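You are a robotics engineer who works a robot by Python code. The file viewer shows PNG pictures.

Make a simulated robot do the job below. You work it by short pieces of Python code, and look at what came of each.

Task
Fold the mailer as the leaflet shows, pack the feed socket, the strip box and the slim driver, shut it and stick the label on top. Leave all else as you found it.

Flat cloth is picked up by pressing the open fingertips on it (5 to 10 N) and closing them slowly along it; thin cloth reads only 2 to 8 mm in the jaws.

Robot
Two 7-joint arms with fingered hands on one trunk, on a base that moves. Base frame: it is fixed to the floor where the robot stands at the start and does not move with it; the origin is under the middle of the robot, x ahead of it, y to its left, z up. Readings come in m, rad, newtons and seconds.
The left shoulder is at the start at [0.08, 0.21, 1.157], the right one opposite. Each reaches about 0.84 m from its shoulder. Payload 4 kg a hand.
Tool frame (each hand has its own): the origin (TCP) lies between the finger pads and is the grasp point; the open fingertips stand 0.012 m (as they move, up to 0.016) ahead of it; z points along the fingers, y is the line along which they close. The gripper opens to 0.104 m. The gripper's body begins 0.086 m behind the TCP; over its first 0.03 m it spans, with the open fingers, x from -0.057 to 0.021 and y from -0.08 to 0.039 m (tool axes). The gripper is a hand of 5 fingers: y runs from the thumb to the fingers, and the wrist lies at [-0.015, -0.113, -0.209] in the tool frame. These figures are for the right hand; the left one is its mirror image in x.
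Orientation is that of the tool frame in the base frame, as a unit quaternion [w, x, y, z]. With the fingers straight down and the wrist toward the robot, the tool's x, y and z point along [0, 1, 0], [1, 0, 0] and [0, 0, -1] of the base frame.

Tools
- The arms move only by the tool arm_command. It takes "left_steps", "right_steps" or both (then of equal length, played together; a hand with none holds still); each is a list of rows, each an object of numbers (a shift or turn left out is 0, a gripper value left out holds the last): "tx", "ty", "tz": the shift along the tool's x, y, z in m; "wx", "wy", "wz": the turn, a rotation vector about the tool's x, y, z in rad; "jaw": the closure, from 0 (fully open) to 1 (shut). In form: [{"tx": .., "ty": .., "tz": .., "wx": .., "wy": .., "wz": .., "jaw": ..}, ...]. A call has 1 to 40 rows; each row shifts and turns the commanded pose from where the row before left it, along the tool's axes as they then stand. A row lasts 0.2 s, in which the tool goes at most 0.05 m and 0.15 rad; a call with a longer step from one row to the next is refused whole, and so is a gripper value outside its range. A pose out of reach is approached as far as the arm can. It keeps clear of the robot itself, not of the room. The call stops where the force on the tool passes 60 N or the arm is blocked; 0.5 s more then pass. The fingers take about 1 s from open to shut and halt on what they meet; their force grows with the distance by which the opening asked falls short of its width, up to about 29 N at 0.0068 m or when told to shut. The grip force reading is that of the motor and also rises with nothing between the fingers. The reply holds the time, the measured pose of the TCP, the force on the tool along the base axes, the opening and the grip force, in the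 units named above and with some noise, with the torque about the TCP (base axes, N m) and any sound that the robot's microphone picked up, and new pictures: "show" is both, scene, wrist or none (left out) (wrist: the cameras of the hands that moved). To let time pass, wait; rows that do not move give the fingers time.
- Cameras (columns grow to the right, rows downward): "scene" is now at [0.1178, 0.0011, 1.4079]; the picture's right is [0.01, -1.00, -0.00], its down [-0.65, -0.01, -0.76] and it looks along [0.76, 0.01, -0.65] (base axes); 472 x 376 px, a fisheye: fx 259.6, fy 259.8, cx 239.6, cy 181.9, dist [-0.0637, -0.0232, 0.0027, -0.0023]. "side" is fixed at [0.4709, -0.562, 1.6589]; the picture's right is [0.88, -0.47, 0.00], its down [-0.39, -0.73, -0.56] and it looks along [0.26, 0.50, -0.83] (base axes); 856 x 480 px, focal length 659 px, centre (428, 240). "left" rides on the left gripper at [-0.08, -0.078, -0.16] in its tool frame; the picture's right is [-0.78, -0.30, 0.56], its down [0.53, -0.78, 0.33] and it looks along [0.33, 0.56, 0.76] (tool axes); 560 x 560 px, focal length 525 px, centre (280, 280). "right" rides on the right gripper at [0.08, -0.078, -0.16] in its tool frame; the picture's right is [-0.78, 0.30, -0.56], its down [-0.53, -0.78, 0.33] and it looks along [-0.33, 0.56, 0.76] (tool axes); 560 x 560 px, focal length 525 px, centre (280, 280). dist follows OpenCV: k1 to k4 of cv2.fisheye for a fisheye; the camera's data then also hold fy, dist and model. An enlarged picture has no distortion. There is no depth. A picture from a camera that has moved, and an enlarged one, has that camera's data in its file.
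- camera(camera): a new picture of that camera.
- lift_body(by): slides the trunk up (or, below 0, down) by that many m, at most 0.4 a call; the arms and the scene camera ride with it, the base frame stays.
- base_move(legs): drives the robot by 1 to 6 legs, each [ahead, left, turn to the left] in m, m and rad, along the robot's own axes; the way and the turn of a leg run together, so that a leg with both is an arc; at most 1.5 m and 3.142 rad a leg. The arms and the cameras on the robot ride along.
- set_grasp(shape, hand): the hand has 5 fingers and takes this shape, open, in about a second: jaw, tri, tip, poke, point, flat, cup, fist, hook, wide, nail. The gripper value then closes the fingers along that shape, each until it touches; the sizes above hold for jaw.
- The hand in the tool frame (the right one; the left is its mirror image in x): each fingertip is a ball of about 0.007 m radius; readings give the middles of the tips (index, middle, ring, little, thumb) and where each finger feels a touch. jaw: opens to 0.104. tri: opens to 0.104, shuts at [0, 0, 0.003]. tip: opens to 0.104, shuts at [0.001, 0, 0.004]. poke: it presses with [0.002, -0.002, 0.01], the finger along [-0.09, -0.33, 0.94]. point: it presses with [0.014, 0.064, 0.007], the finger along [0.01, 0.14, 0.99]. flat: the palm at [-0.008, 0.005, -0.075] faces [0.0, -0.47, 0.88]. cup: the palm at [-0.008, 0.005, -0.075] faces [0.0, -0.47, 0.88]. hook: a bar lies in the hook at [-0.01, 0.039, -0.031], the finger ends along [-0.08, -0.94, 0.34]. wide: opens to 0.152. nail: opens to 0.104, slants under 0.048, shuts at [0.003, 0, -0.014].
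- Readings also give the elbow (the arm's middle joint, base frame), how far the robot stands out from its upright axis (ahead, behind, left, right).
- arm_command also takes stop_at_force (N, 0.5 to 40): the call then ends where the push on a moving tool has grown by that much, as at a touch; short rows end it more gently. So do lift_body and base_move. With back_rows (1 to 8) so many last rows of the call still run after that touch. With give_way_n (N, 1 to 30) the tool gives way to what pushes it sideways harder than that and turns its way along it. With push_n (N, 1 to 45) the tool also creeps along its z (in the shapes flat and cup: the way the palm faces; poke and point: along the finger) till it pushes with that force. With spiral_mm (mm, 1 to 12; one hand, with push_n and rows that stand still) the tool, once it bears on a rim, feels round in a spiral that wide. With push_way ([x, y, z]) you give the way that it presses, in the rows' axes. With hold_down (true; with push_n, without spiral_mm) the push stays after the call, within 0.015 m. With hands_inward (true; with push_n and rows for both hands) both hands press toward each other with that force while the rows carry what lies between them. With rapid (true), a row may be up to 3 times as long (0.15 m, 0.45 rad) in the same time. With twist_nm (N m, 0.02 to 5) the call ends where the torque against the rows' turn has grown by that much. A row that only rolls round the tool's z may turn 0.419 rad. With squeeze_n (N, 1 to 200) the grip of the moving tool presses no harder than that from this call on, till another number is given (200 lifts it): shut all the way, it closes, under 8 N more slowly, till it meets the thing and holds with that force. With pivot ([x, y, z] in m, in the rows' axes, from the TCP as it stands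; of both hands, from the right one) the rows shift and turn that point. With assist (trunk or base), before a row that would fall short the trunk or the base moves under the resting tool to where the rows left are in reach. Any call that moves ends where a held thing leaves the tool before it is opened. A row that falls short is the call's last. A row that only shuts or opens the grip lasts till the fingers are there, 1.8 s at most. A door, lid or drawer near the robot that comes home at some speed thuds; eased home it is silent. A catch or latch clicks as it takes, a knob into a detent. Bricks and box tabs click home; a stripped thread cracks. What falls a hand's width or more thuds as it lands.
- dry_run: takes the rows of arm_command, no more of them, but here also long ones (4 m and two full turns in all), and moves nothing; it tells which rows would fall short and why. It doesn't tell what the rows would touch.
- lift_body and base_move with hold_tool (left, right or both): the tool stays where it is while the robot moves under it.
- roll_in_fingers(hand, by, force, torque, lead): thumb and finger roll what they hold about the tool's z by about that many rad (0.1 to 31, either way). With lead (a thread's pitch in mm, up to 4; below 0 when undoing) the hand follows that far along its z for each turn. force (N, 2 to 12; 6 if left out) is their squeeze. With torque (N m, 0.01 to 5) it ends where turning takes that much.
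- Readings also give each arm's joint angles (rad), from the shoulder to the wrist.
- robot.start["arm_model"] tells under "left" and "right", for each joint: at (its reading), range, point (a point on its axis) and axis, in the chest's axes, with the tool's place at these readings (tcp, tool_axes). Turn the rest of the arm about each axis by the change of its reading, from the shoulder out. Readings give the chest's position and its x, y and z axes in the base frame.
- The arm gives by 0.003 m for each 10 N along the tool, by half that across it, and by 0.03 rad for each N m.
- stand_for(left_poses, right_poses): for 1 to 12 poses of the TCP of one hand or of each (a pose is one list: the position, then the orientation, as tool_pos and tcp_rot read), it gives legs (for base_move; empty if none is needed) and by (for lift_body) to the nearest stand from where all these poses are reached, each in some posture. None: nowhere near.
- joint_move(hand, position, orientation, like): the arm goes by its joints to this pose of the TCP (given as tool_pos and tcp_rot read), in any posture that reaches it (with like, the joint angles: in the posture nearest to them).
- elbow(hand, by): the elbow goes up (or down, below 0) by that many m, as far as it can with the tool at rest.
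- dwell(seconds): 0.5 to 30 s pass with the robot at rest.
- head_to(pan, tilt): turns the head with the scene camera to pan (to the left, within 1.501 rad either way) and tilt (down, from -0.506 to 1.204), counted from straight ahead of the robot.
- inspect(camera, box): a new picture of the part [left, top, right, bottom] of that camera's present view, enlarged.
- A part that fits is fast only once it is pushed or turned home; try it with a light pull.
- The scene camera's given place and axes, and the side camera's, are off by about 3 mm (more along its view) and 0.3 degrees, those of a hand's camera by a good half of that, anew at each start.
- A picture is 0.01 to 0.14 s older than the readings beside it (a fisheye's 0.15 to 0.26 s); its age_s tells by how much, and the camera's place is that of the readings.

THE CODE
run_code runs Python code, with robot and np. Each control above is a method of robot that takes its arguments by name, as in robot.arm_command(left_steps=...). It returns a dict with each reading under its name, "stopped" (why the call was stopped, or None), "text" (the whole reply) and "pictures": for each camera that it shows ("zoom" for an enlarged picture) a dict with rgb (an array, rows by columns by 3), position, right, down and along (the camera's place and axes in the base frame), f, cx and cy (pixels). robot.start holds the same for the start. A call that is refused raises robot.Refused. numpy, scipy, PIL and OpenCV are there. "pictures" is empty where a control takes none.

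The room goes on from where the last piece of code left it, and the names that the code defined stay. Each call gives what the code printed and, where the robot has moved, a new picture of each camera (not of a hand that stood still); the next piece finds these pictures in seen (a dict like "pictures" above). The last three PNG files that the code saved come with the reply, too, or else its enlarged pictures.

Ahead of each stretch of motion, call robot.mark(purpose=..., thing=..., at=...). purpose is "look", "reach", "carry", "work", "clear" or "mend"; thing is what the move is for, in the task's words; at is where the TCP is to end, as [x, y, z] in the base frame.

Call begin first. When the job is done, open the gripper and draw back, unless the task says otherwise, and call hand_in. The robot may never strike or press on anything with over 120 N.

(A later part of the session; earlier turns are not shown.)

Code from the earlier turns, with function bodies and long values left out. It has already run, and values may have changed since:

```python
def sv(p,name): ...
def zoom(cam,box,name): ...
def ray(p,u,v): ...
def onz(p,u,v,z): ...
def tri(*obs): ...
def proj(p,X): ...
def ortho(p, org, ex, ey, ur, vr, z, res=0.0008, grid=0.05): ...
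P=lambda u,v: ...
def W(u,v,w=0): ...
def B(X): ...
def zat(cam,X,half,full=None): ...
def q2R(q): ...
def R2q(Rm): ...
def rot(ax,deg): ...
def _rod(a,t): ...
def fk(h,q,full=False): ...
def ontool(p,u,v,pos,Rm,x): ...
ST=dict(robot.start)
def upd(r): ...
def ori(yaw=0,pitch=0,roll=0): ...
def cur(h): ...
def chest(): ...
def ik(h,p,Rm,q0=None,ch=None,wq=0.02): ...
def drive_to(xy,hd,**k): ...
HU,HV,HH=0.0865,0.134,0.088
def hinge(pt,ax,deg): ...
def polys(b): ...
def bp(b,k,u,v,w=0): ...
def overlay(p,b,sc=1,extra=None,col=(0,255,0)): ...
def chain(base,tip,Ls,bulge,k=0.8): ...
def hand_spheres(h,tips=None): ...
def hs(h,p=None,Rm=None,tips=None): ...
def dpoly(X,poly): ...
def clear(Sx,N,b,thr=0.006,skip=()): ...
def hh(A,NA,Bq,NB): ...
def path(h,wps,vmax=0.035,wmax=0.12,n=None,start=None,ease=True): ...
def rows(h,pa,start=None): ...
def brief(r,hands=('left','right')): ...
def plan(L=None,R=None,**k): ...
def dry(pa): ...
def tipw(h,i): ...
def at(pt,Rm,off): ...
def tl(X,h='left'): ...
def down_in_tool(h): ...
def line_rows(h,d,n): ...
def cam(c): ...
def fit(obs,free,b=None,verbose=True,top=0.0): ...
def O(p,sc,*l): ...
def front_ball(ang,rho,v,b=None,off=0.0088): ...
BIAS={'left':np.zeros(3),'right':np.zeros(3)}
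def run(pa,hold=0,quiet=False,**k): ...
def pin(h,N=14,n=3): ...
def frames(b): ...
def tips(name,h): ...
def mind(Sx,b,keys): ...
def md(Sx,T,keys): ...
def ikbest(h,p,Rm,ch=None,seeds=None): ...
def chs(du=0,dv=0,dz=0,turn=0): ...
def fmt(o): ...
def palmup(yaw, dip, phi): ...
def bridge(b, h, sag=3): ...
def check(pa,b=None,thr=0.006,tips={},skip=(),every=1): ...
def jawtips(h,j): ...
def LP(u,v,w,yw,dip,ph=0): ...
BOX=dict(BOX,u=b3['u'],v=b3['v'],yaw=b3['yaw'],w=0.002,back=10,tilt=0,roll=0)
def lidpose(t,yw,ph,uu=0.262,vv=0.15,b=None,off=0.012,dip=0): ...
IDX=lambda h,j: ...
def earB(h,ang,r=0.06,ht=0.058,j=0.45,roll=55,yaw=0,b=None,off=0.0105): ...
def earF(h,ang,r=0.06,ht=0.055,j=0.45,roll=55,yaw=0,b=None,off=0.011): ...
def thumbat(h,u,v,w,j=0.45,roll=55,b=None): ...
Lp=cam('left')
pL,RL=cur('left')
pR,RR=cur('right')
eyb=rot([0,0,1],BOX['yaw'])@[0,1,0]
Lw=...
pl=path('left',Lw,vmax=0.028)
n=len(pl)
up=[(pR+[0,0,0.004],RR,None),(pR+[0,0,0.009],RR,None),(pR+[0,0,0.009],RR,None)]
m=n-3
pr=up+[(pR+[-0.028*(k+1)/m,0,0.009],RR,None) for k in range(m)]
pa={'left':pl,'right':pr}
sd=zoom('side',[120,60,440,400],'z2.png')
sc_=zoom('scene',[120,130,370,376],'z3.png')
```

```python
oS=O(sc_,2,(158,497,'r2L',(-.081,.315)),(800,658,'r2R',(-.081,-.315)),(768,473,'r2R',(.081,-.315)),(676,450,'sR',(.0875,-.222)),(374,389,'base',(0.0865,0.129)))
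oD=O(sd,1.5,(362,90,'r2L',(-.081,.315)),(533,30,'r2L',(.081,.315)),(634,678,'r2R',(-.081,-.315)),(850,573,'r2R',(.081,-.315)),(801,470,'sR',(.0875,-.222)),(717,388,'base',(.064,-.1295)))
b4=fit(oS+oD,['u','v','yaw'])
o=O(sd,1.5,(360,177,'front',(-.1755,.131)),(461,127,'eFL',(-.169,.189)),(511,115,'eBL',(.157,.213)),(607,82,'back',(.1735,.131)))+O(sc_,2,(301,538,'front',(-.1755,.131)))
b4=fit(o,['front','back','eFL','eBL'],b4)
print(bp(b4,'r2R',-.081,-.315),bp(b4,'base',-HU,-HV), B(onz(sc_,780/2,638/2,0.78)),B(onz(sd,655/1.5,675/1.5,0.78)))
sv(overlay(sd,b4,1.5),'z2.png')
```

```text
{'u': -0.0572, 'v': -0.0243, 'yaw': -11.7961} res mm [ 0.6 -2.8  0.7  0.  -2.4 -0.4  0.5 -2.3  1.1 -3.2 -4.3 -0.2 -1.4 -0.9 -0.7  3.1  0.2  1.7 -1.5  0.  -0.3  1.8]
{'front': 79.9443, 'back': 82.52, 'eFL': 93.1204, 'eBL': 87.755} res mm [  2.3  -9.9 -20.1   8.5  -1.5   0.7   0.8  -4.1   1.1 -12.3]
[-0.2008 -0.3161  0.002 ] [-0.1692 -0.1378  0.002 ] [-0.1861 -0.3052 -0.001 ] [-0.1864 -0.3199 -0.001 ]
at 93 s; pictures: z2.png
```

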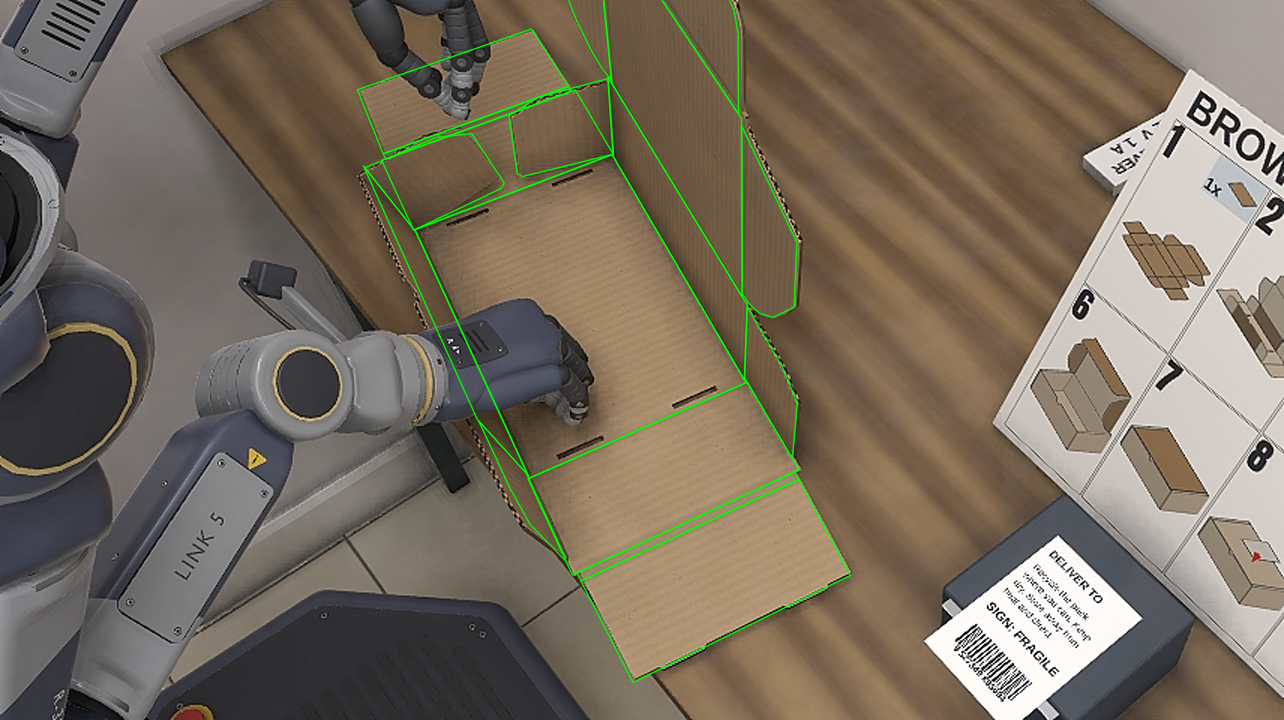

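```python
BOX=dict(b4,front=80,back=84,eFL=84,eBL=86); BIAS['right']=np.zeros(3)
pR,RR=cur('right'); pL,RL=cur('left')
BN=dict(BOX,u=BOX['u']-0.011,yaw=BOX['yaw']-0.7)
Rw=[(pR+[-0.001,0,0.007],RR),(pR+[-0.009,0,0.008],RR),(pR+[0.012,-0.004,0.03],ori(-4,8,5)),(pR+[0.025,-0.03,0.085],ori(-8,3,18)),(pR+[0.04,-0.085,0.11],ori(BN['yaw'],0,38),0.8)]
RmP=ori(BN['yaw']-22,5,0)
Lw=[(bp(BN,'base',0.0,0.075,0.12),ori(BN['yaw']-15,3,-8)),(bp(BN,'base',0.0,0.05,0.05),RmP)]
pa=plan(L=Lw,R=Rw,vmax=0.028); check(pa,BN,0.008); dry(pa)
robot.mark(purpose='reach',thing='mailer base (hold down) and right ears',at=W(*pa['left'][-1][0]).tolist())
r=run(pa)
sd=zoom('side',[120,60,440,400],'z2.png'); sv(overlay(sd,BN,1.5),'z2.png')
sc_=zoom('scene',[120,130,370,376],'z3.png'); sv(overlay(sc_,BN,2),'z3.png')
```

```text
0 ('l', [-0.058, 0.083, 0.136], []) ('r', [-0.13, -0.083, 0.022], ['base/th3:8', 'front/th1:-5']) cam-cam:146 
1 ('l', [-0.054, 0.065, 0.131], []) ('r', [-0.112, -0.086, 0.04], []) cam-cam:95 
2 ('l', [-0.052, 0.052, 0.124], []) ('r', [-0.104, -0.093, 0.065], []) cam-cam:56 
3 ('l', [-0.052, 0.043, 0.115], []) ('r', [-0.099, -0.106, 0.091], []) cam-cam:46 
4 ('l', [-0.052, 0.035, 0.101], []) ('r', [-0.094, -0.121, 0.106], []) cam-cam:67 
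5 ('l', [-0.053, 0.029, 0.084], []) ('r', [-0.089, -0.137, 0.117], []) cam-cam:104 
6 ('l', [-0.056, 0.025, 0.063], []) ('r', [-0.084, -0.157, 0.123], []) palm-idx3:141 
7 ('l', [-0.057, 0.025, 0.052], []) ('r', [-0.082, -0.168, 0.124], []) palm-idx3:148 
dry: every row is in reach
left fingertips at the last pose, as now bent (base frame): [[0.543, 0.188, 0.83], [0.546, 0.206, 0.83], [0.555, 0.222, 0.834], [0.561, 0.235, 0.846], [0.542, 0.197, 0.833]]
right fingertips at the last pose, as now bent (base frame): [[0.564, 0.014, 0.904], [0.563, -0.001, 0.895], [0.564, -0.016, 0.887], [0.566, -0.035, 0.888], [0.558, 0.006, 0.903]]
t=95.9 stopped: None
  left [-0.0572  0.0221  0.0525] F [0.4 1.6 0.2] w 0.0001 g 29.2 q [-0.13 -0.08 -0.29  2.01  0.11 -1.21 -0.19]
  right [-0.0843 -0.1682  0.1246] F [-0.3 -0.2  0.2] w 0.0206 g 0.0 q [-0.02 -0.35  0.38  2.28  0.73 -1.27  0.18]
   | left joints allow a turn about the tool's z of: [3.84, -1.571]
   | right joints allow a turn about the tool's z of: [1.047, -1.396]
at 96 s; pictures: scene, right, left, side, z2.png, z3.png
```

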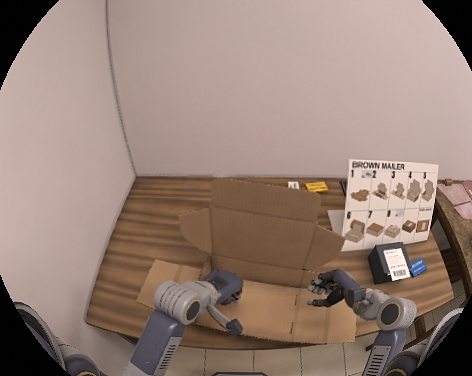

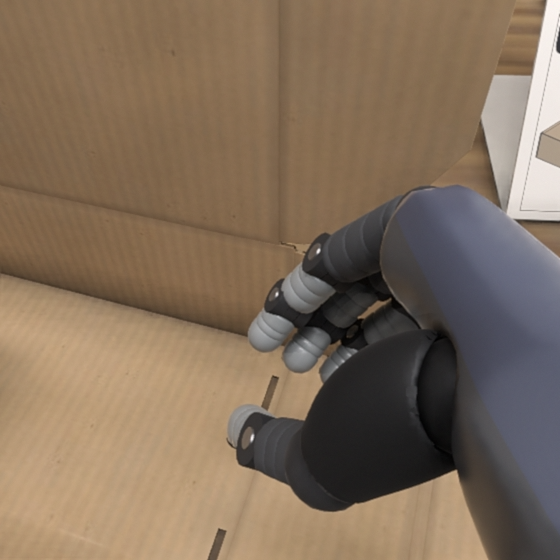

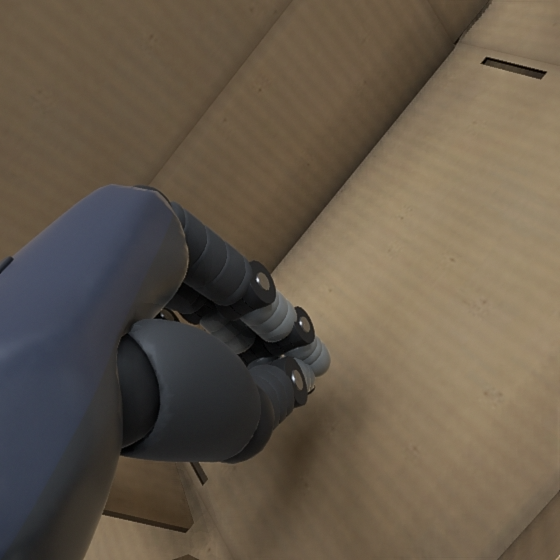

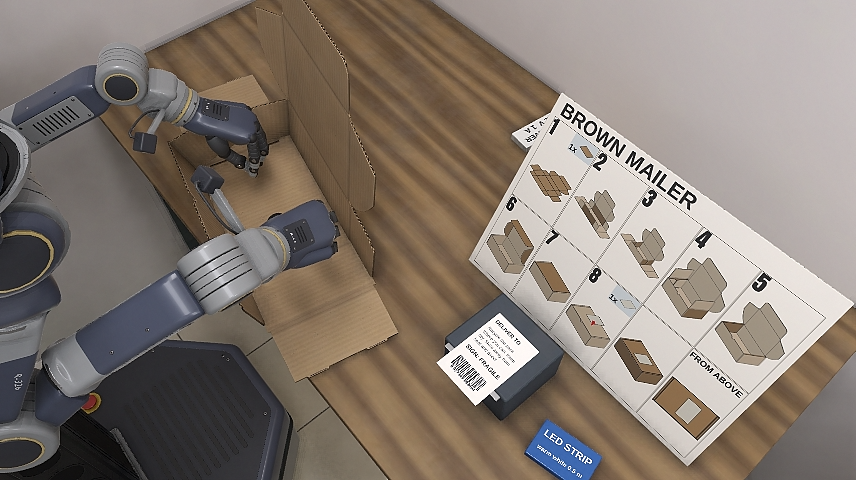

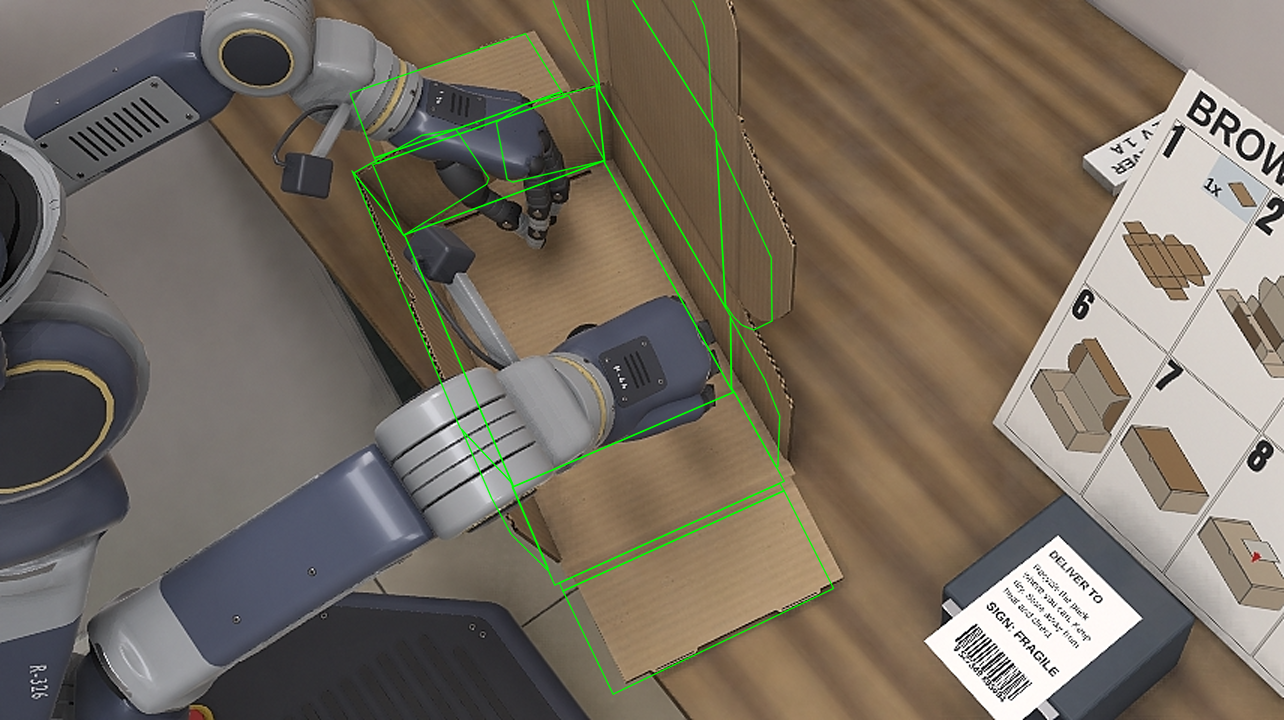

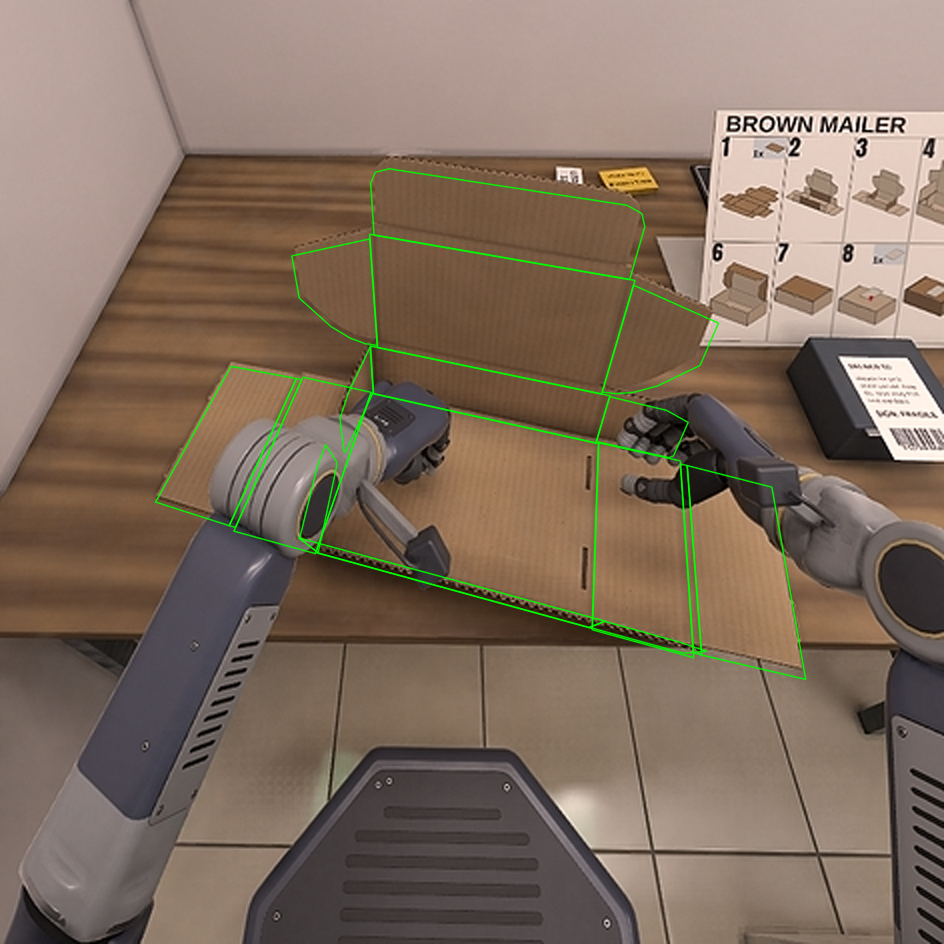

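```python
oS=O(sc_,2,(158,499,'r2L',(-.081,.315)),(232,364,'r2L',(.081,.315)),(801,667,'r2R',(-.081,-.315)),(592,455,'base',(.064,-.1295)),(587,588,'base',(-.064,-.1295)))
oD=O(sd,1.5,(533,30,'r2L',(.081,.315)),(625,681,'r2R',(-.081,-.315)),(843,578,'r2R',(.081,-.315)),(794,474,'sR',(.0875,-.222)))
b4=fit(oS+oD,['u','v','yaw'],BOX)
o=O(sd,1.5,(792,398,'eBR',(.157,-.213)),(794,243,'dustR',(.309,-.2015)),(739,118,'lid',(.343,-.1225)),(509,515,'eFR',(-.157,-.213)),(412,298,'front',(-.1755,0.01)))+O(sc_,2,(712,315,'dustR',(.309,-.2015)),(630,268,'lid',(.343,-.1225)),(374,225,'lid',(.343,.1225)),(294,248,'dustL',(.309,.2015)))
b4=fit(o,['front','back','lid','dustL'],b4)
sv(overlay(sd,b4,1.5),'z2.png'); sv(overlay(sc_,b4,2),'z3.png')
BOX=b4; print(bp(BOX,'r2R',-.081,-.315))
PPL=bp(BOX,'base',0.0,0.05,0.0115)
def rightat(u,v,w,j,roll=55): Rm=ori(BOX['yaw'],0,roll); return (at(bp(BOX,'base',u,v,w),Rm,IDX('right',j)),Rm,j)
Rw=[rightat(0.05,-0.21,0.10,0.55,50),rightat(0.09,-0.228,0.085,0.4),rightat(0.122,-0.215,0.068,0.35),earB('right',-13,r=0.06,j=0.35)]
pa=plan(L=[(PPL,ori(BOX['yaw']-22,5,0))],R=Rw,vmax=0.03); check(pa,thr=0.012); dry(pa)
print([ (hs('right',p,Rm,jawtips('right',j))[0][:,1]-hs('right',p,Rm,jawtips('right',j))[0][:,3]).min().round(3) for p,Rm,j in pa['right']], [ (hs('right',p,Rm,jawtips('right',j))[0][:,0]+hs('right',p,Rm,jawtips('right',j))[0][:,3]).max().round(3) for p,Rm,j in pa['right']])
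```

```text
{'u': -0.0609, 'v': -0.0238, 'yaw': -12.1245} res mm [-1.2 -2.8 -1.2 -2.   0.8 -1.4 -0.2  0.2  0.1  0.4 -3.1  0.3  0.1  3.6  0.5  1.3 -0.5 -0.2]
{'front': 77.0952, 'back': 80.8757, 'lid': 3.7349, 'dustL': 11.4234} res mm [  1.4   5.9  -1.2   2.1  -1.4   2.5   6.1  10.2  -8.3 -14.7   1.2  -5.7   1.3  -0.3  -2.6  -0.5   0.2   0. ]
[-0.2063 -0.3148  0.002 ]
0 ('l', [-0.057, 0.022, 0.05], []) ('r', [-0.086, -0.183, 0.121], []) palm-idx3:163 
1 ('l', [-0.056, 0.023, 0.044], []) ('r', [-0.087, -0.21, 0.112], []) palm-idx3:190 
2 ('l', [-0.055, 0.023, 0.039], []) ('r', [-0.087, -0.232, 0.103], []) palm-idx3:214 
3 ('l', [-0.054, 0.024, 0.033], []) ('r', [-0.08, -0.252, 0.094], []) palm-th3:235 
4 ('l', [-0.053, 0.024, 0.027], []) ('r', [-0.057, -0.264, 0.083], []) palm-th3:242 
5 ('l', [-0.052, 0.024, 0.022], ['base/th3:9', 'table/th3:12']) ('r', [-0.031, -0.259, 0.071], []) idx1-th3:235 
6 ('l', [-0.051, 0.025, 0.016], ['base/th3:3', 'table/th3:6']) ('r', [-0.026, -0.244, 0.059], []) idx1-th3:220 
7 ('l', [-0.05, 0.025, 0.013], ['base/th3:0', 'table/th3:3']) ('r', [-0.025, -0.229, 0.053], []) idx1-th3:206 
dry: every row is in reach
left fingertips at the last pose, as now bent (base frame): [[0.549, 0.193, 0.791], [0.553, 0.21, 0.791], [0.561, 0.227, 0.795], [0.567, 0.239, 0.807], [0.548, 0.202, 0.794]]
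right fingertips at the last pose, as now bent (base frame): [[0.647, -0.033, 0.834], [0.648, -0.043, 0.82], [0.649, -0.056, 0.808], [0.651, -0.074, 0.804], [0.612, -0.038, 0.83]]
[np.float64(-0.361), np.float64(-0.398), np.float64(-0.429), np.float64(-0.457), np.float64(-0.473), np.float64(-0.469), np.float64(-0.454), np.float64(-0.439)] [np.float64(-0.039), np.float64(-0.039), np.float64(-0.037), np.float64(-0.028), np.float64(-0.004), np.float64(0.024), np.float64(0.03), np.float64(0.031)]
at 96 s; pictures: scene, side, z2.png, z3.png
```

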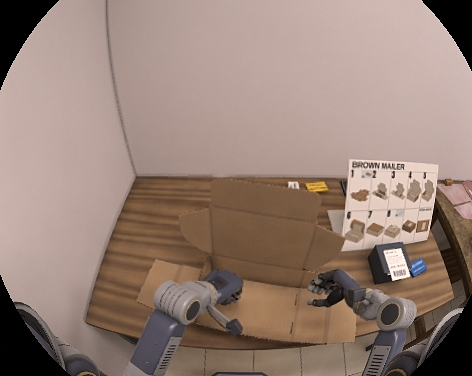

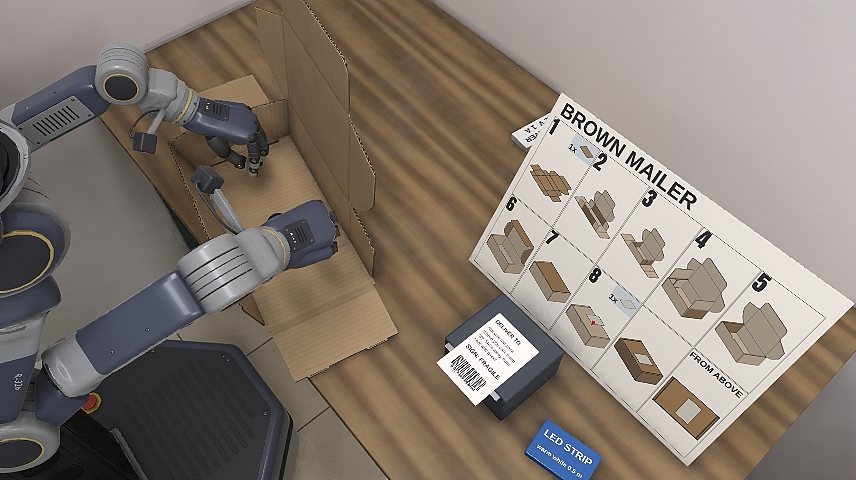

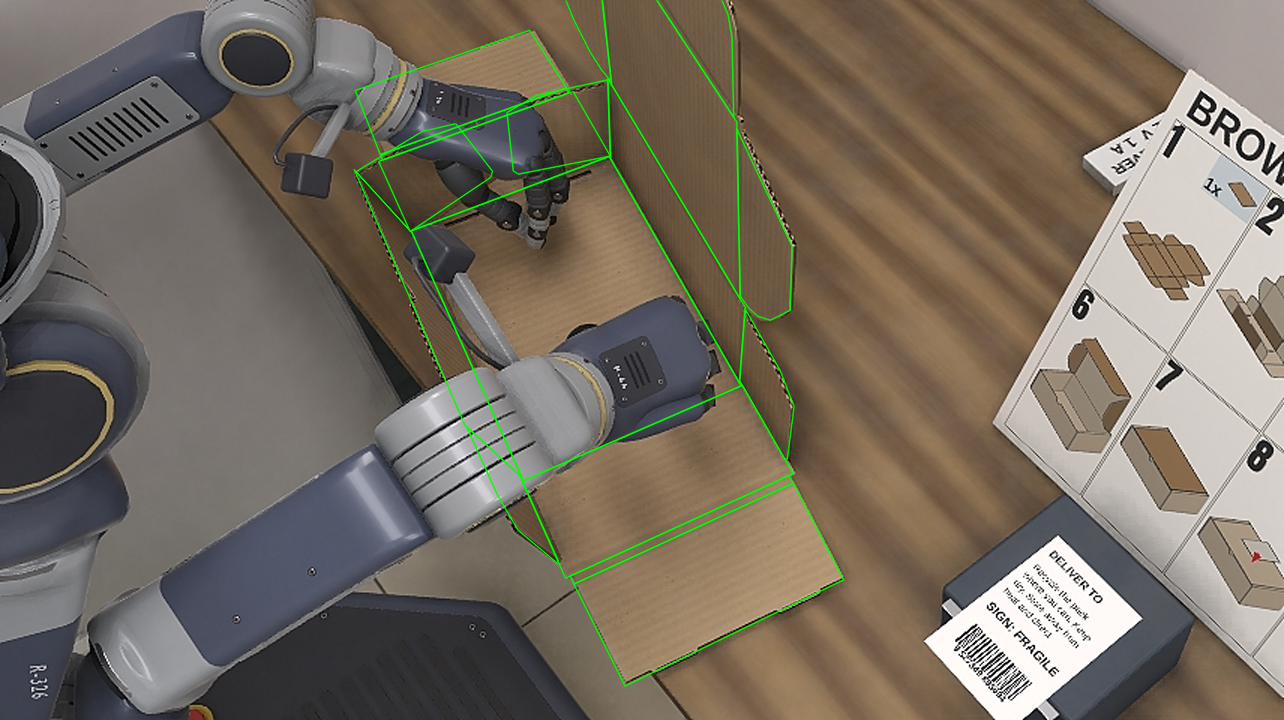

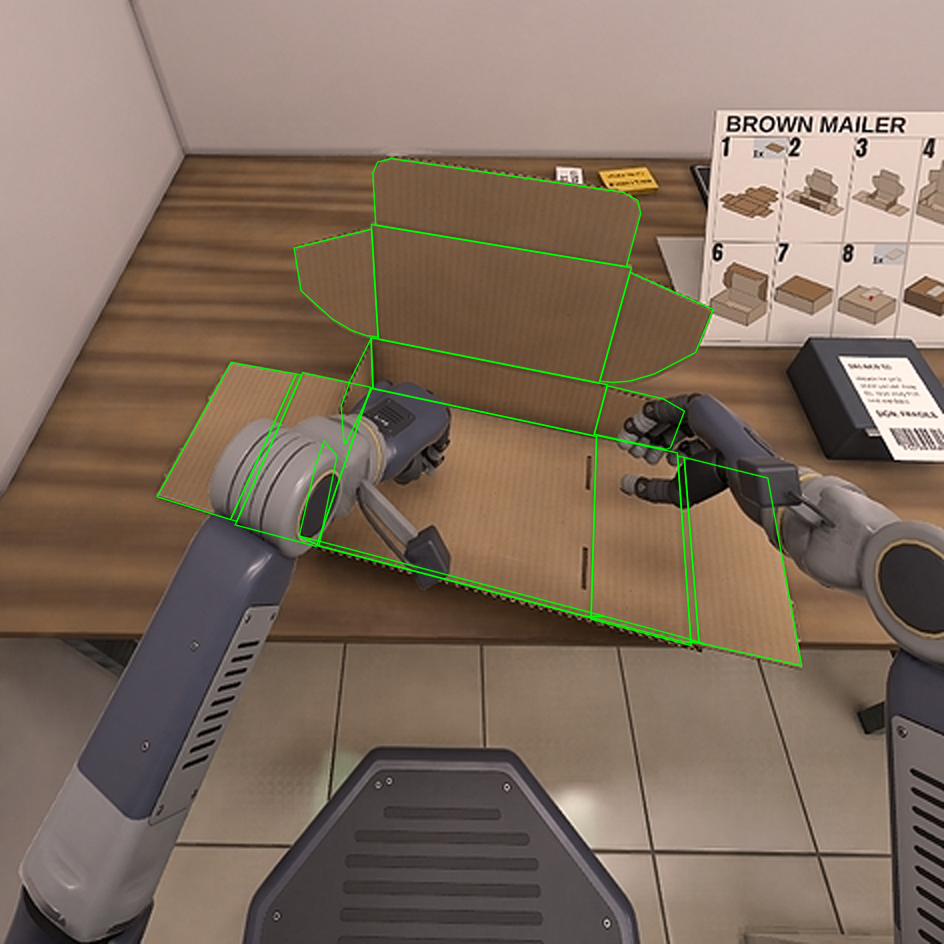

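```python
BOX.update(front=77,back=81)
robot.mark(purpose='reach',thing='mailer back right ear',at=W(*pa['right'][-1][0]).tolist())
r=run(pa); r=pin('left',20,3)
Rw=[earB('right',a_,r=rr) for a_,rr in ((5,0.058),(30,0.06),(60,0.062),(90,0.062),(110,0.062),(125,0.062))]
pa=plan(R=Rw,vmax=0.025)
robot.mark(purpose='work',thing='mailer back right ear',at=W(*pa['right'][-1][0]).tolist())
r=run(pa,hold=1); print(ST['right_fingertips'])
Rp=cam('right'); sv(overlay(Rp,dict(BOX,eBR=122),1.5),'z1.png')
sc_=zoom('scene',[220,220,370,350],'z3.png'); sv(overlay(sc_,dict(BOX,eBR=122),2),'z3.png')
```

```text
t=97.8 stopped: None
  left [-0.0515  0.0255  0.0131] F [-0.2 -0.3  1.3] w 0.0001 g 29.0 q [-0.12 -0.12 -0.27  1.9   0.12 -1.07 -0.24]
  right [-0.0223 -0.2276  0.0514] F [-0.   0.3  0. ] w 0.0669 g 0.1 q [ 0.04 -0.09  0.62  1.68  1.12 -1.33 -0.22]
   | left joints allow a turn about the tool's z of: [3.665, -1.745]
   | right joints allow a turn about the tool's z of: [1.571, -2.793]
t=98.9 stopped: None
  left [-0.0502  0.0233  0.0135] F [-2.1 -0.  18.8] w 0.0001 g 29.3 q [-0.12 -0.13 -0.27  1.89  0.13 -1.04 -0.25]
   | left_mean force: [-1.63, -0.01, 14.62]
   | left_still pressing with: 20
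   | right_mean force: [-0.03, 0.02, -0.03]
   | left joints allow a turn about the tool's z of: [3.665, -1.745]
t=101.8 stopped: None
  right [-0.0795 -0.1343  0.0654] F [-1.2 -1.1  1.9] w 0.0573 g 0.0 q [ 0.01 -0.46  0.3   1.97  1.14 -0.96 -0.09]
   | left_still pressing with: 20
   | right_touch: [[0.0101, 0.0373, 0.0121], -, -, -, -]
   | right joints allow a turn about the tool's z of: [1.571, -1.571]
[[0.0058, 0.0352, 0.0043], [-0.0108, 0.0363, 0.0046], [-0.0273, 0.0355, 0.0005], [-0.0429, 0.0371, -0.012], [-0.0001, -0.0369, 0.0037]]
at 103 s; pictures: scene, right, left, side, z1.png, z3.png
```

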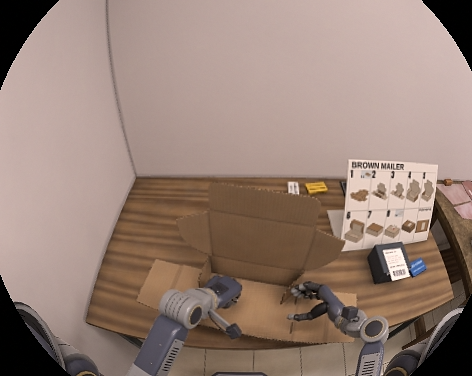

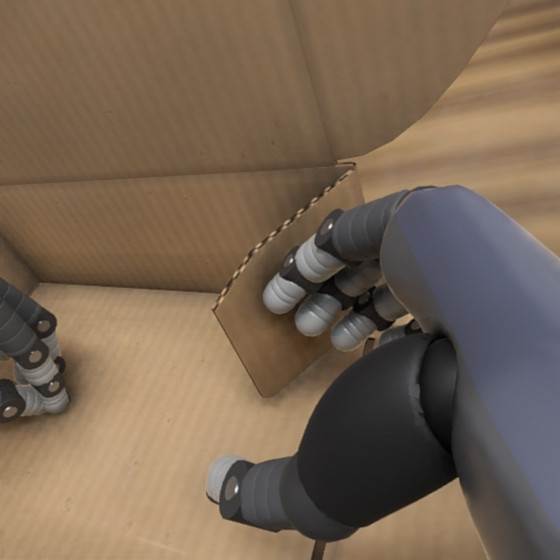

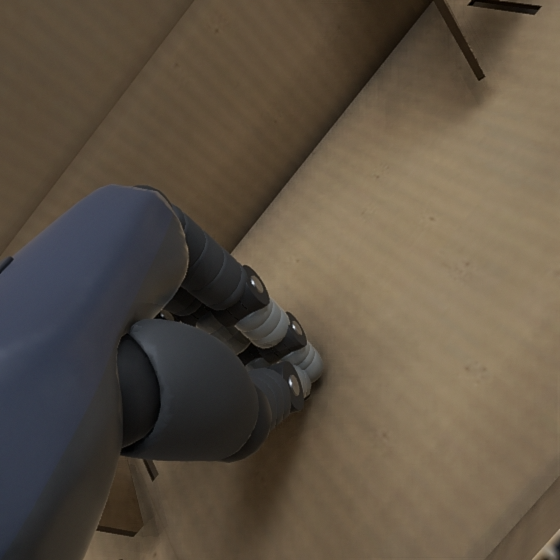

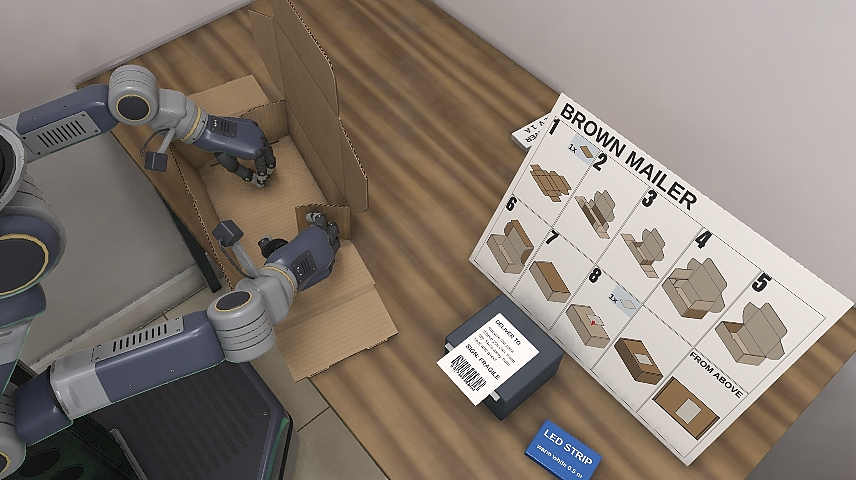

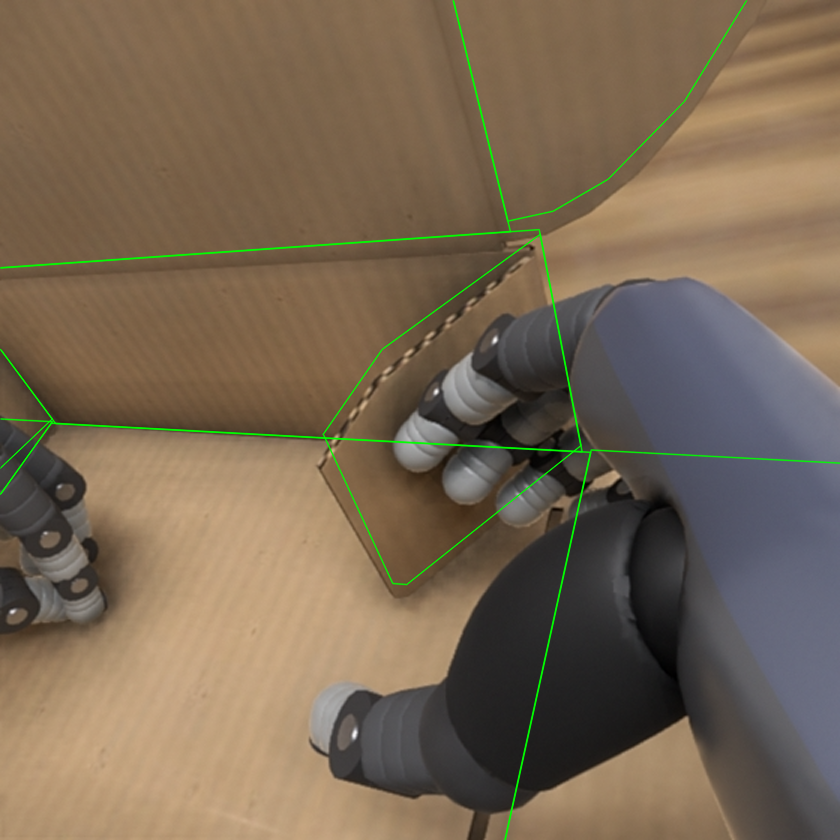

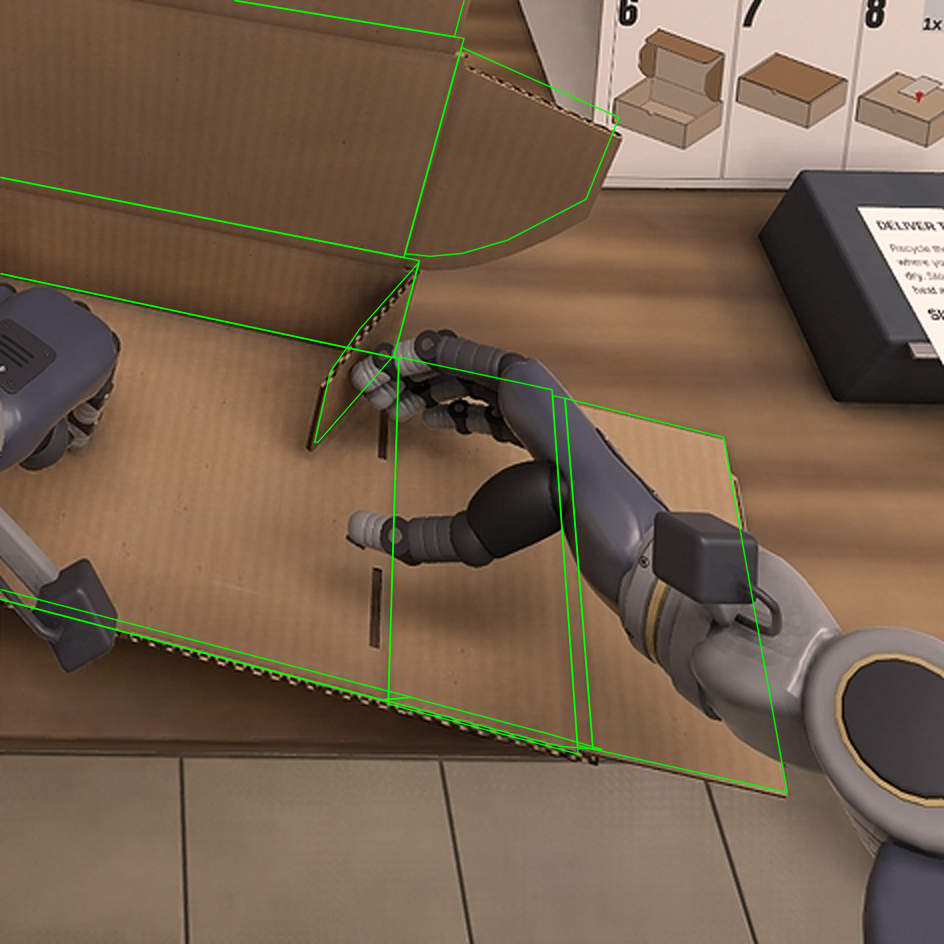

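```python
BOX.update(front=75,back=82,eBR=78)
Rw=[earB('right',95,r=0.066,ht=0.062),thumbat('right',-0.07,0.175,0.088),thumbat('right',-0.108,0.195,0.104),thumbat('right',-0.135,0.194,0.08),earF('right',-12,r=0.058)]
pa=plan(R=Rw,vmax=0.03); dry(pa); check(pa,thr=0.012)
robot.mark(purpose='reach',thing='mailer front right ear',at=W(*pa['right'][-1][0]).tolist())
r=run(pa)
bf=lambda f: dict(BOX,front=f)
Rw=[earF('right',a_,r=rr,j=j,b=bf(f)) for a_,rr,j,f in ((10,0.056,0.45,84),(35,0.058,0.45,88),(62,0.06,0.5,86),(88,0.06,0.68,82),(108,0.06,0.8,78),(124,0.06,0.82,76))]
pa=plan(R=Rw,vmax=0.025); dry(pa)
robot.mark(purpose='work',thing='mailer front right ear',at=W(*pa['right'][-1][0]).tolist())
r=run(pa,hold=1)
Rp=cam('right'); sv(overlay(Rp,dict(BOX,eFR=122),1.5),'z1.png')
sc_=zoom('scene',[220,240,370,370],'z3.png'); sv(overlay(sc_,dict(BOX,eFR=122),2),'z3.png')
```

```text
dry: every row is in reach
right fingertips at the last pose, as now bent (base frame): [[0.498, -0.03, 0.834], [0.499, -0.04, 0.82], [0.499, -0.052, 0.808], [0.501, -0.071, 0.803], [0.426, -0.035, 0.83]]
0 ('r', [-0.087, -0.147, 0.067], ['eBR/idx2:-7']) idx1-idx3:133 
1 ('r', [-0.103, -0.168, 0.073], ['eBR/idx3:-5']) palm-idx3:155 
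2 ('r', [-0.123, -0.186, 0.087], []) palm-idx3:174 
3 ('r', [-0.147, -0.196, 0.1], []) cam-th3:180 
4 ('r', [-0.173, -0.201, 0.107], []) cam-th3:184 
5 ('r', [-0.197, -0.196, 0.089], []) cam-th3:190 
6 ('r', [-0.194, -0.191, 0.065], []) cam-th3:196 
7 ('r', [-0.185, -0.189, 0.051], []) cam-th3:199 
t=107.0 stopped: None
  right [-0.1861 -0.1877  0.0495] F [-0.3 -0.2  0. ] w 0.0577 g 0.0 q [ 0.19 -0.71  0.5   1.97  1.47 -1.21 -0.48]
   | left_still pressing with: 20
   | right joints allow a turn about the tool's z of: [1.571, -2.967]
dry: every row is in reach
right fingertips at the last pose, as now bent (base frame): [[0.558, 0.048, 0.855], [0.558, 0.039, 0.841], [0.558, 0.026, 0.829], [0.56, 0.007, 0.824], [0.485, 0.043, 0.851]]
t=109.3 stopped: None
  right [-0.1111 -0.1259  0.0723] F [ 0.1 -1.9  0.6] w 0.0242 g 6.8 q [ 0.07 -0.58  0.25  2.05  1.18 -0.95 -0.14]
   | left_still pressing with: 20
   | right_touch: [-, -, -, -, [0.0038, -0.0126, 0.0096]]
   | right joints allow a turn about the tool's z of: [1.571, -1.571]
at 110 s; pictures: scene, right, left, side, z1.png, z3.png
```

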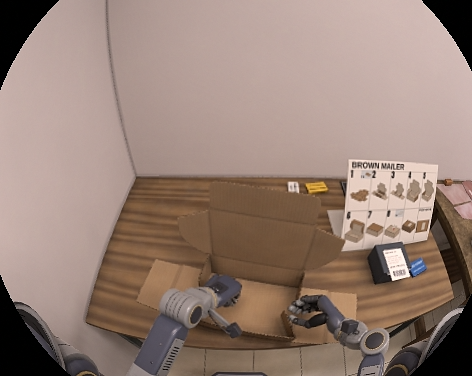

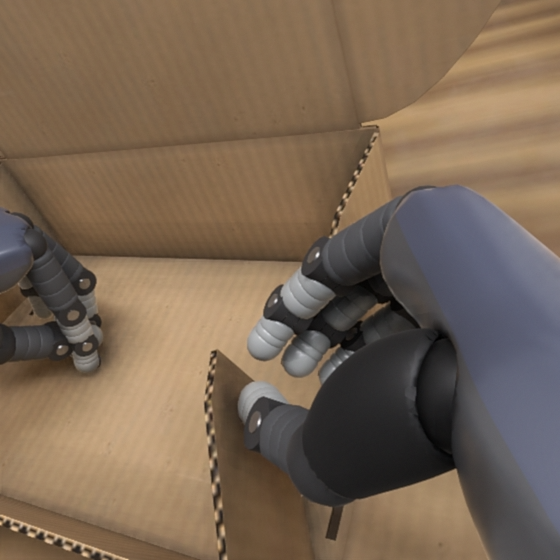

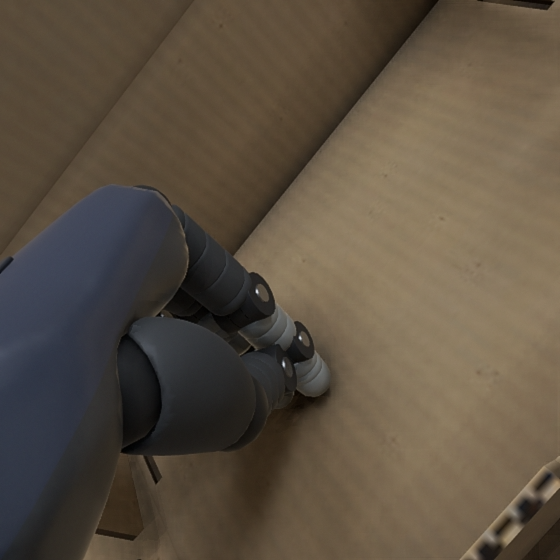

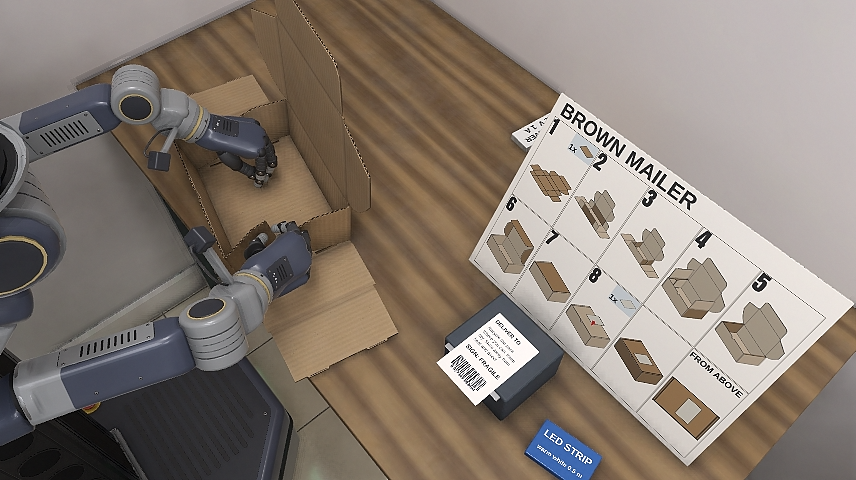

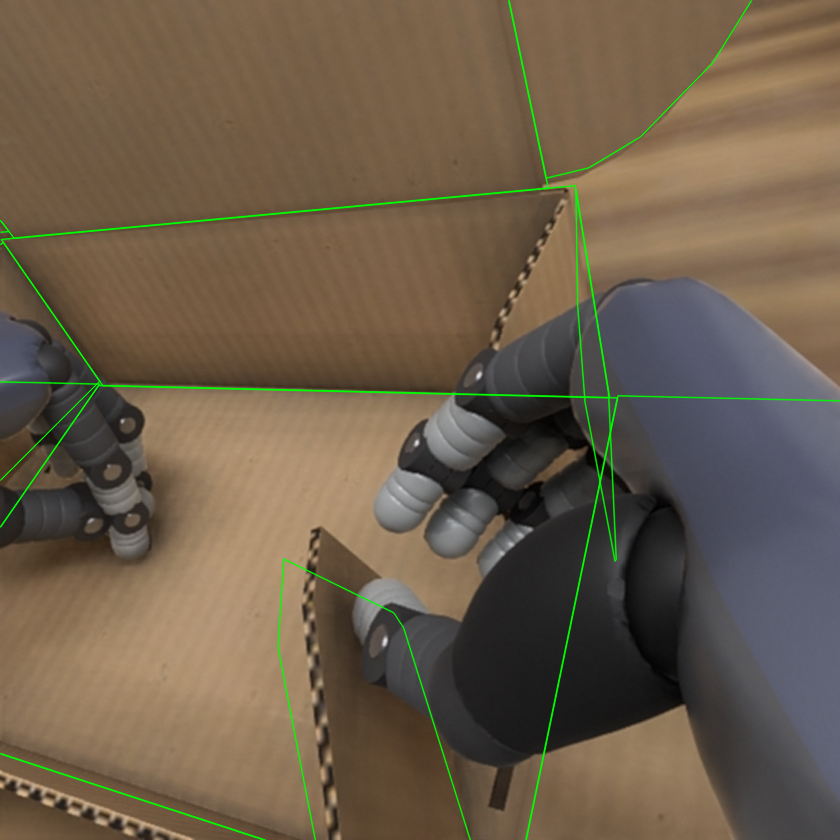

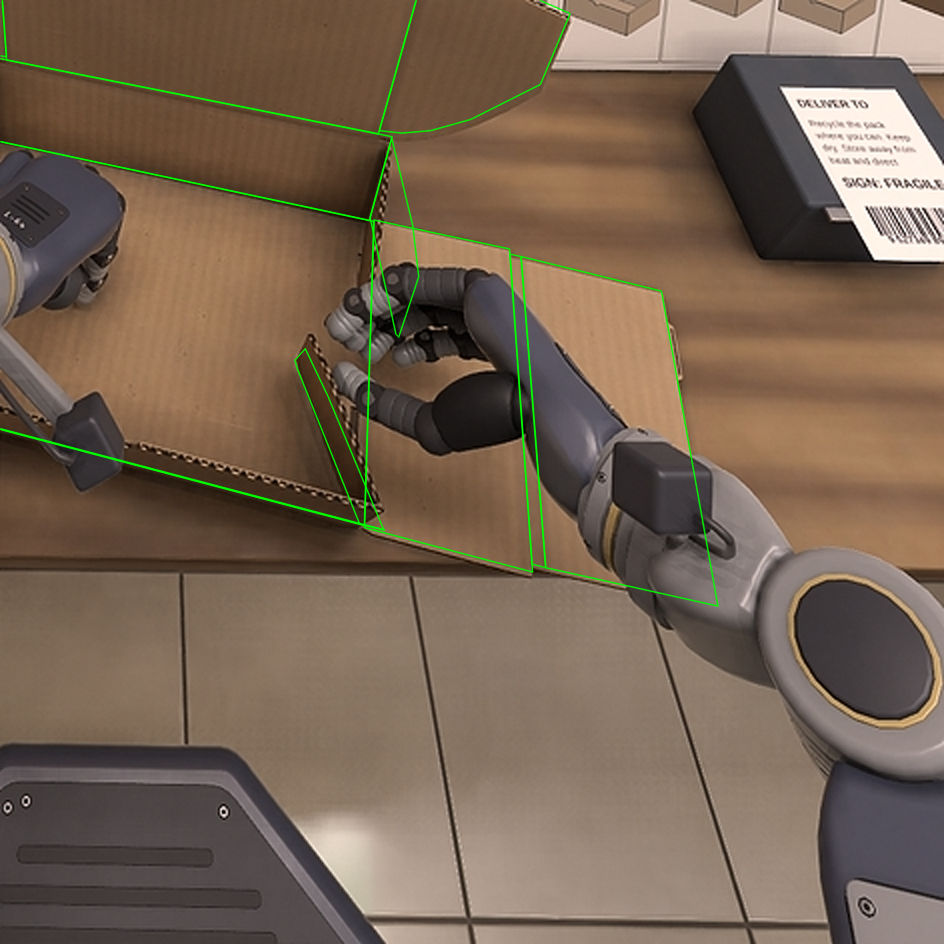

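```python
def sidest(b,n,t,psi): return dict(b,**{'s'+n:t,'r1'+n:psi/2,'r2'+n:psi/2})
def sidepose(h,t,psi,r,uu,yaw,pitch,j,b=None,off=0.0105,ti=0,roll=0):
    b=b or BOX; s=1 if h=='left' else -1; n='L' if s>0 else 'R'
    Rm=ori(b['yaw']-s*yaw,pitch,-s*roll); X=bp(sidest(b,n,t,psi),'r2'+n,uu,s*(0.229+r),-off); return (at(X,Rm,jawtips(h,j)[ti]),Rm,j)
def tipat(h,X,Rm,j,ti=0): return (at(X,Rm,jawtips(h,j)[ti]),Rm,j)
BOX.update(eFR=74,eBR=76,front=77)
RA=ori(0,30)
A=[tipat('right',(-0.218,-0.304,-0.024),RA,0.05),tipat('right',(-0.1975,-0.304,-0.022),RA,0.05),tipat('right',(-0.197,-0.304,0.009),RA,0.05)]
SEQ=[(20,0,0.072,-0.071,14,30,0.05),(35,3,0.072,-0.069,25,30,0.05),(50,6,0.072,-0.058,50,30,0.1),(65,8,0.072,-0.04,75,28,0.15),(80,10,0.072,-0.025,88,26,0.2),(90,20,0.072,-0.02,90,22,0.2),(90,50,0.072,-0.02,90,14,0.2),(90,75,0.072,-0.02,90,8,0.2),(90,95,0.072,-0.02,90,3,0.22),(90,115,0.07,-0.02,90,0,0.3),(90,135,0.06,-0.02,90,0,0.5),(90,155,0.05,-0.02,90,0,0.68),(90,178,0.045,-0.02,90,0,0.86)]
q=None
for w_ in A:
    o=ik('right',w_[0],w_[1],q0=q); q=o[0]; print(fmt(o),clear(*hs('right',w_[0],w_[1],jawtips('right',w_[2])),BOX,0.006))
for s_ in SEQ:
    p,Rm,j=sidepose('right',*s_); o=ik('right',p,Rm,q0=q); q=o[0]; Hr=hs('right',p,Rm,jawtips('right',j)); bb=sidest(dict(BOX,eFR=90,eBR=90),'R',s_[0],s_[1])
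    thb=(np.linalg.inv(frames(BOX)['base'])@np.r_[p+Rm@jawtips('right',j)[4],1])[:3]
    print(s_[:2],fmt(o),'thumb',thb.round(3),clear(*Hr,bb,0.006),hh(*hs('left'),*Hr))
```

```text
[ 0.69 -0.74  0.58  1.63  1.75 -1.22 -2.04] e=0.000/0.00 el=[-0.53 -0.07  0.22] []
[ 0.7  -0.73  0.53  1.66  1.72 -1.16 -2.  ] e=0.000/0.00 el=[-0.53 -0.07  0.21] ['r2R/idx2:-4', 'table/mid3:2']
[ 0.7  -0.78  0.54  1.78  1.72 -1.17 -1.92] e=0.000/0.00 el=[-0.53 -0.06  0.22] ['r2R/idx3:-0', 'table/mid3:6']
(20, 0) [ 0.69 -0.83  0.56  1.93  1.7  -1.18 -1.81] e=0.000/0.00 el=[-0.54 -0.06  0.24] thumb [-0.166 -0.324 -0.009] ['r2R/idx2:-5'] cam-cam:279
(35, 3) [ 0.53 -0.8   0.69  2.04  1.68 -1.32 -1.67] e=0.000/0.00 el=[-0.56 -0.09  0.23] thumb [-0.156 -0.322  0.035] ['r2R/idx2:-8'] cam-idx1:262
(50, 6) [ 0.03 -0.57  1.03  2.01  1.66 -1.63 -1.48] e=0.000/0.00 el=[-0.54 -0.19  0.18] thumb [-0.114 -0.32   0.073] ['r2R/idx2:-5'] cam-idx2:231
(65, 8) [-0.83 -0.62  1.46  1.92  1.77 -1.64 -1.36] e=0.000/0.00 el=[-0.5  -0.33  0.18] thumb [-0.058 -0.295  0.104] ['r2R/idx2:-0'] cam-idx2:199
(80, 10) [-1.29 -0.7   1.62  1.87  1.81 -1.58 -1.28] e=0.000/0.00 el=[-0.44 -0.39  0.2 ] thumb [-0.022 -0.249  0.123] ['r2R/idx2:3'] cam-idx2:165
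(90, 20) [-1.46 -0.71  1.63  1.94  1.72 -1.49 -1.15] e=0.000/0.00 el=[-0.41 -0.4   0.2 ] thumb [-0.014 -0.209  0.13 ] ['r2R/mid3:3'] cam-idx2:132
(90, 50) [-1.63 -0.73  1.6   2.01  1.53 -1.4  -0.95] e=0.000/0.00 el=[-0.38 -0.41  0.2 ] thumb [-0.014 -0.178  0.126] ['r2R/mid3:3'] cam-idx2:105
(90, 75) [-1.74 -0.73  1.57  2.01  1.37 -1.36 -0.84] e=0.000/0.00 el=[-0.35 -0.41  0.2 ] thumb [-0.014 -0.16   0.11 ] ['r2R/mid3:3'] palm-ring3:78
(90, 95) [-1.82 -0.74  1.53  2.    1.26 -1.35 -0.77] e=0.000/0.00 el=[-0.34 -0.41  0.2 ] thumb [-0.014 -0.152  0.093] ['r2R/mid3:3'] palm-ring2:63
(90, 115) [-1.84 -0.71  1.48  1.96  1.18 -1.34 -0.76] e=0.000/0.00 el=[-0.34 -0.41  0.2 ] thumb [-0.014 -0.148  0.073] ['r2R/mid3:3'] palm-ring2:61
(90, 135) [-1.78 -0.7   1.43  1.94  1.17 -1.31 -0.82] e=0.000/0.00 el=[-0.35 -0.41  0.2 ] thumb [-0.014 -0.145  0.057] ['sR/th3:3', 'r2R/mid3:3'] palm-ring1:70
(90, 155) [-1.73 -0.7   1.4   1.93  1.19 -1.3  -0.87] e=0.000/0.00 el=[-0.36 -0.41  0.2 ] thumb [-0.014 -0.145  0.05 ] ['sR/th3:3', 'r2R/mid3:3'] palm-ring1:84
(90, 178) [-1.69 -0.71  1.38  1.92  1.2  -1.3  -0.9 ] e=0.000/0.00 el=[-0.36 -0.41  0.2 ] thumb [-0.014 -0.144  0.045] ['eFR/th3:6', 'sR/th3:3', 'r2R/mid3:3'] palm-ring1:100
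at 110 s; pictures: none, as the robot has not moved
```

```python
p=cam('side'); sv(p,'side.png')
p=cam('scene'); sv(p,'scene.png')
p=cam('right'); sv(p,'right.png')
```

```text
at 110 s; pictures: side.png, scene.png, right.png
```

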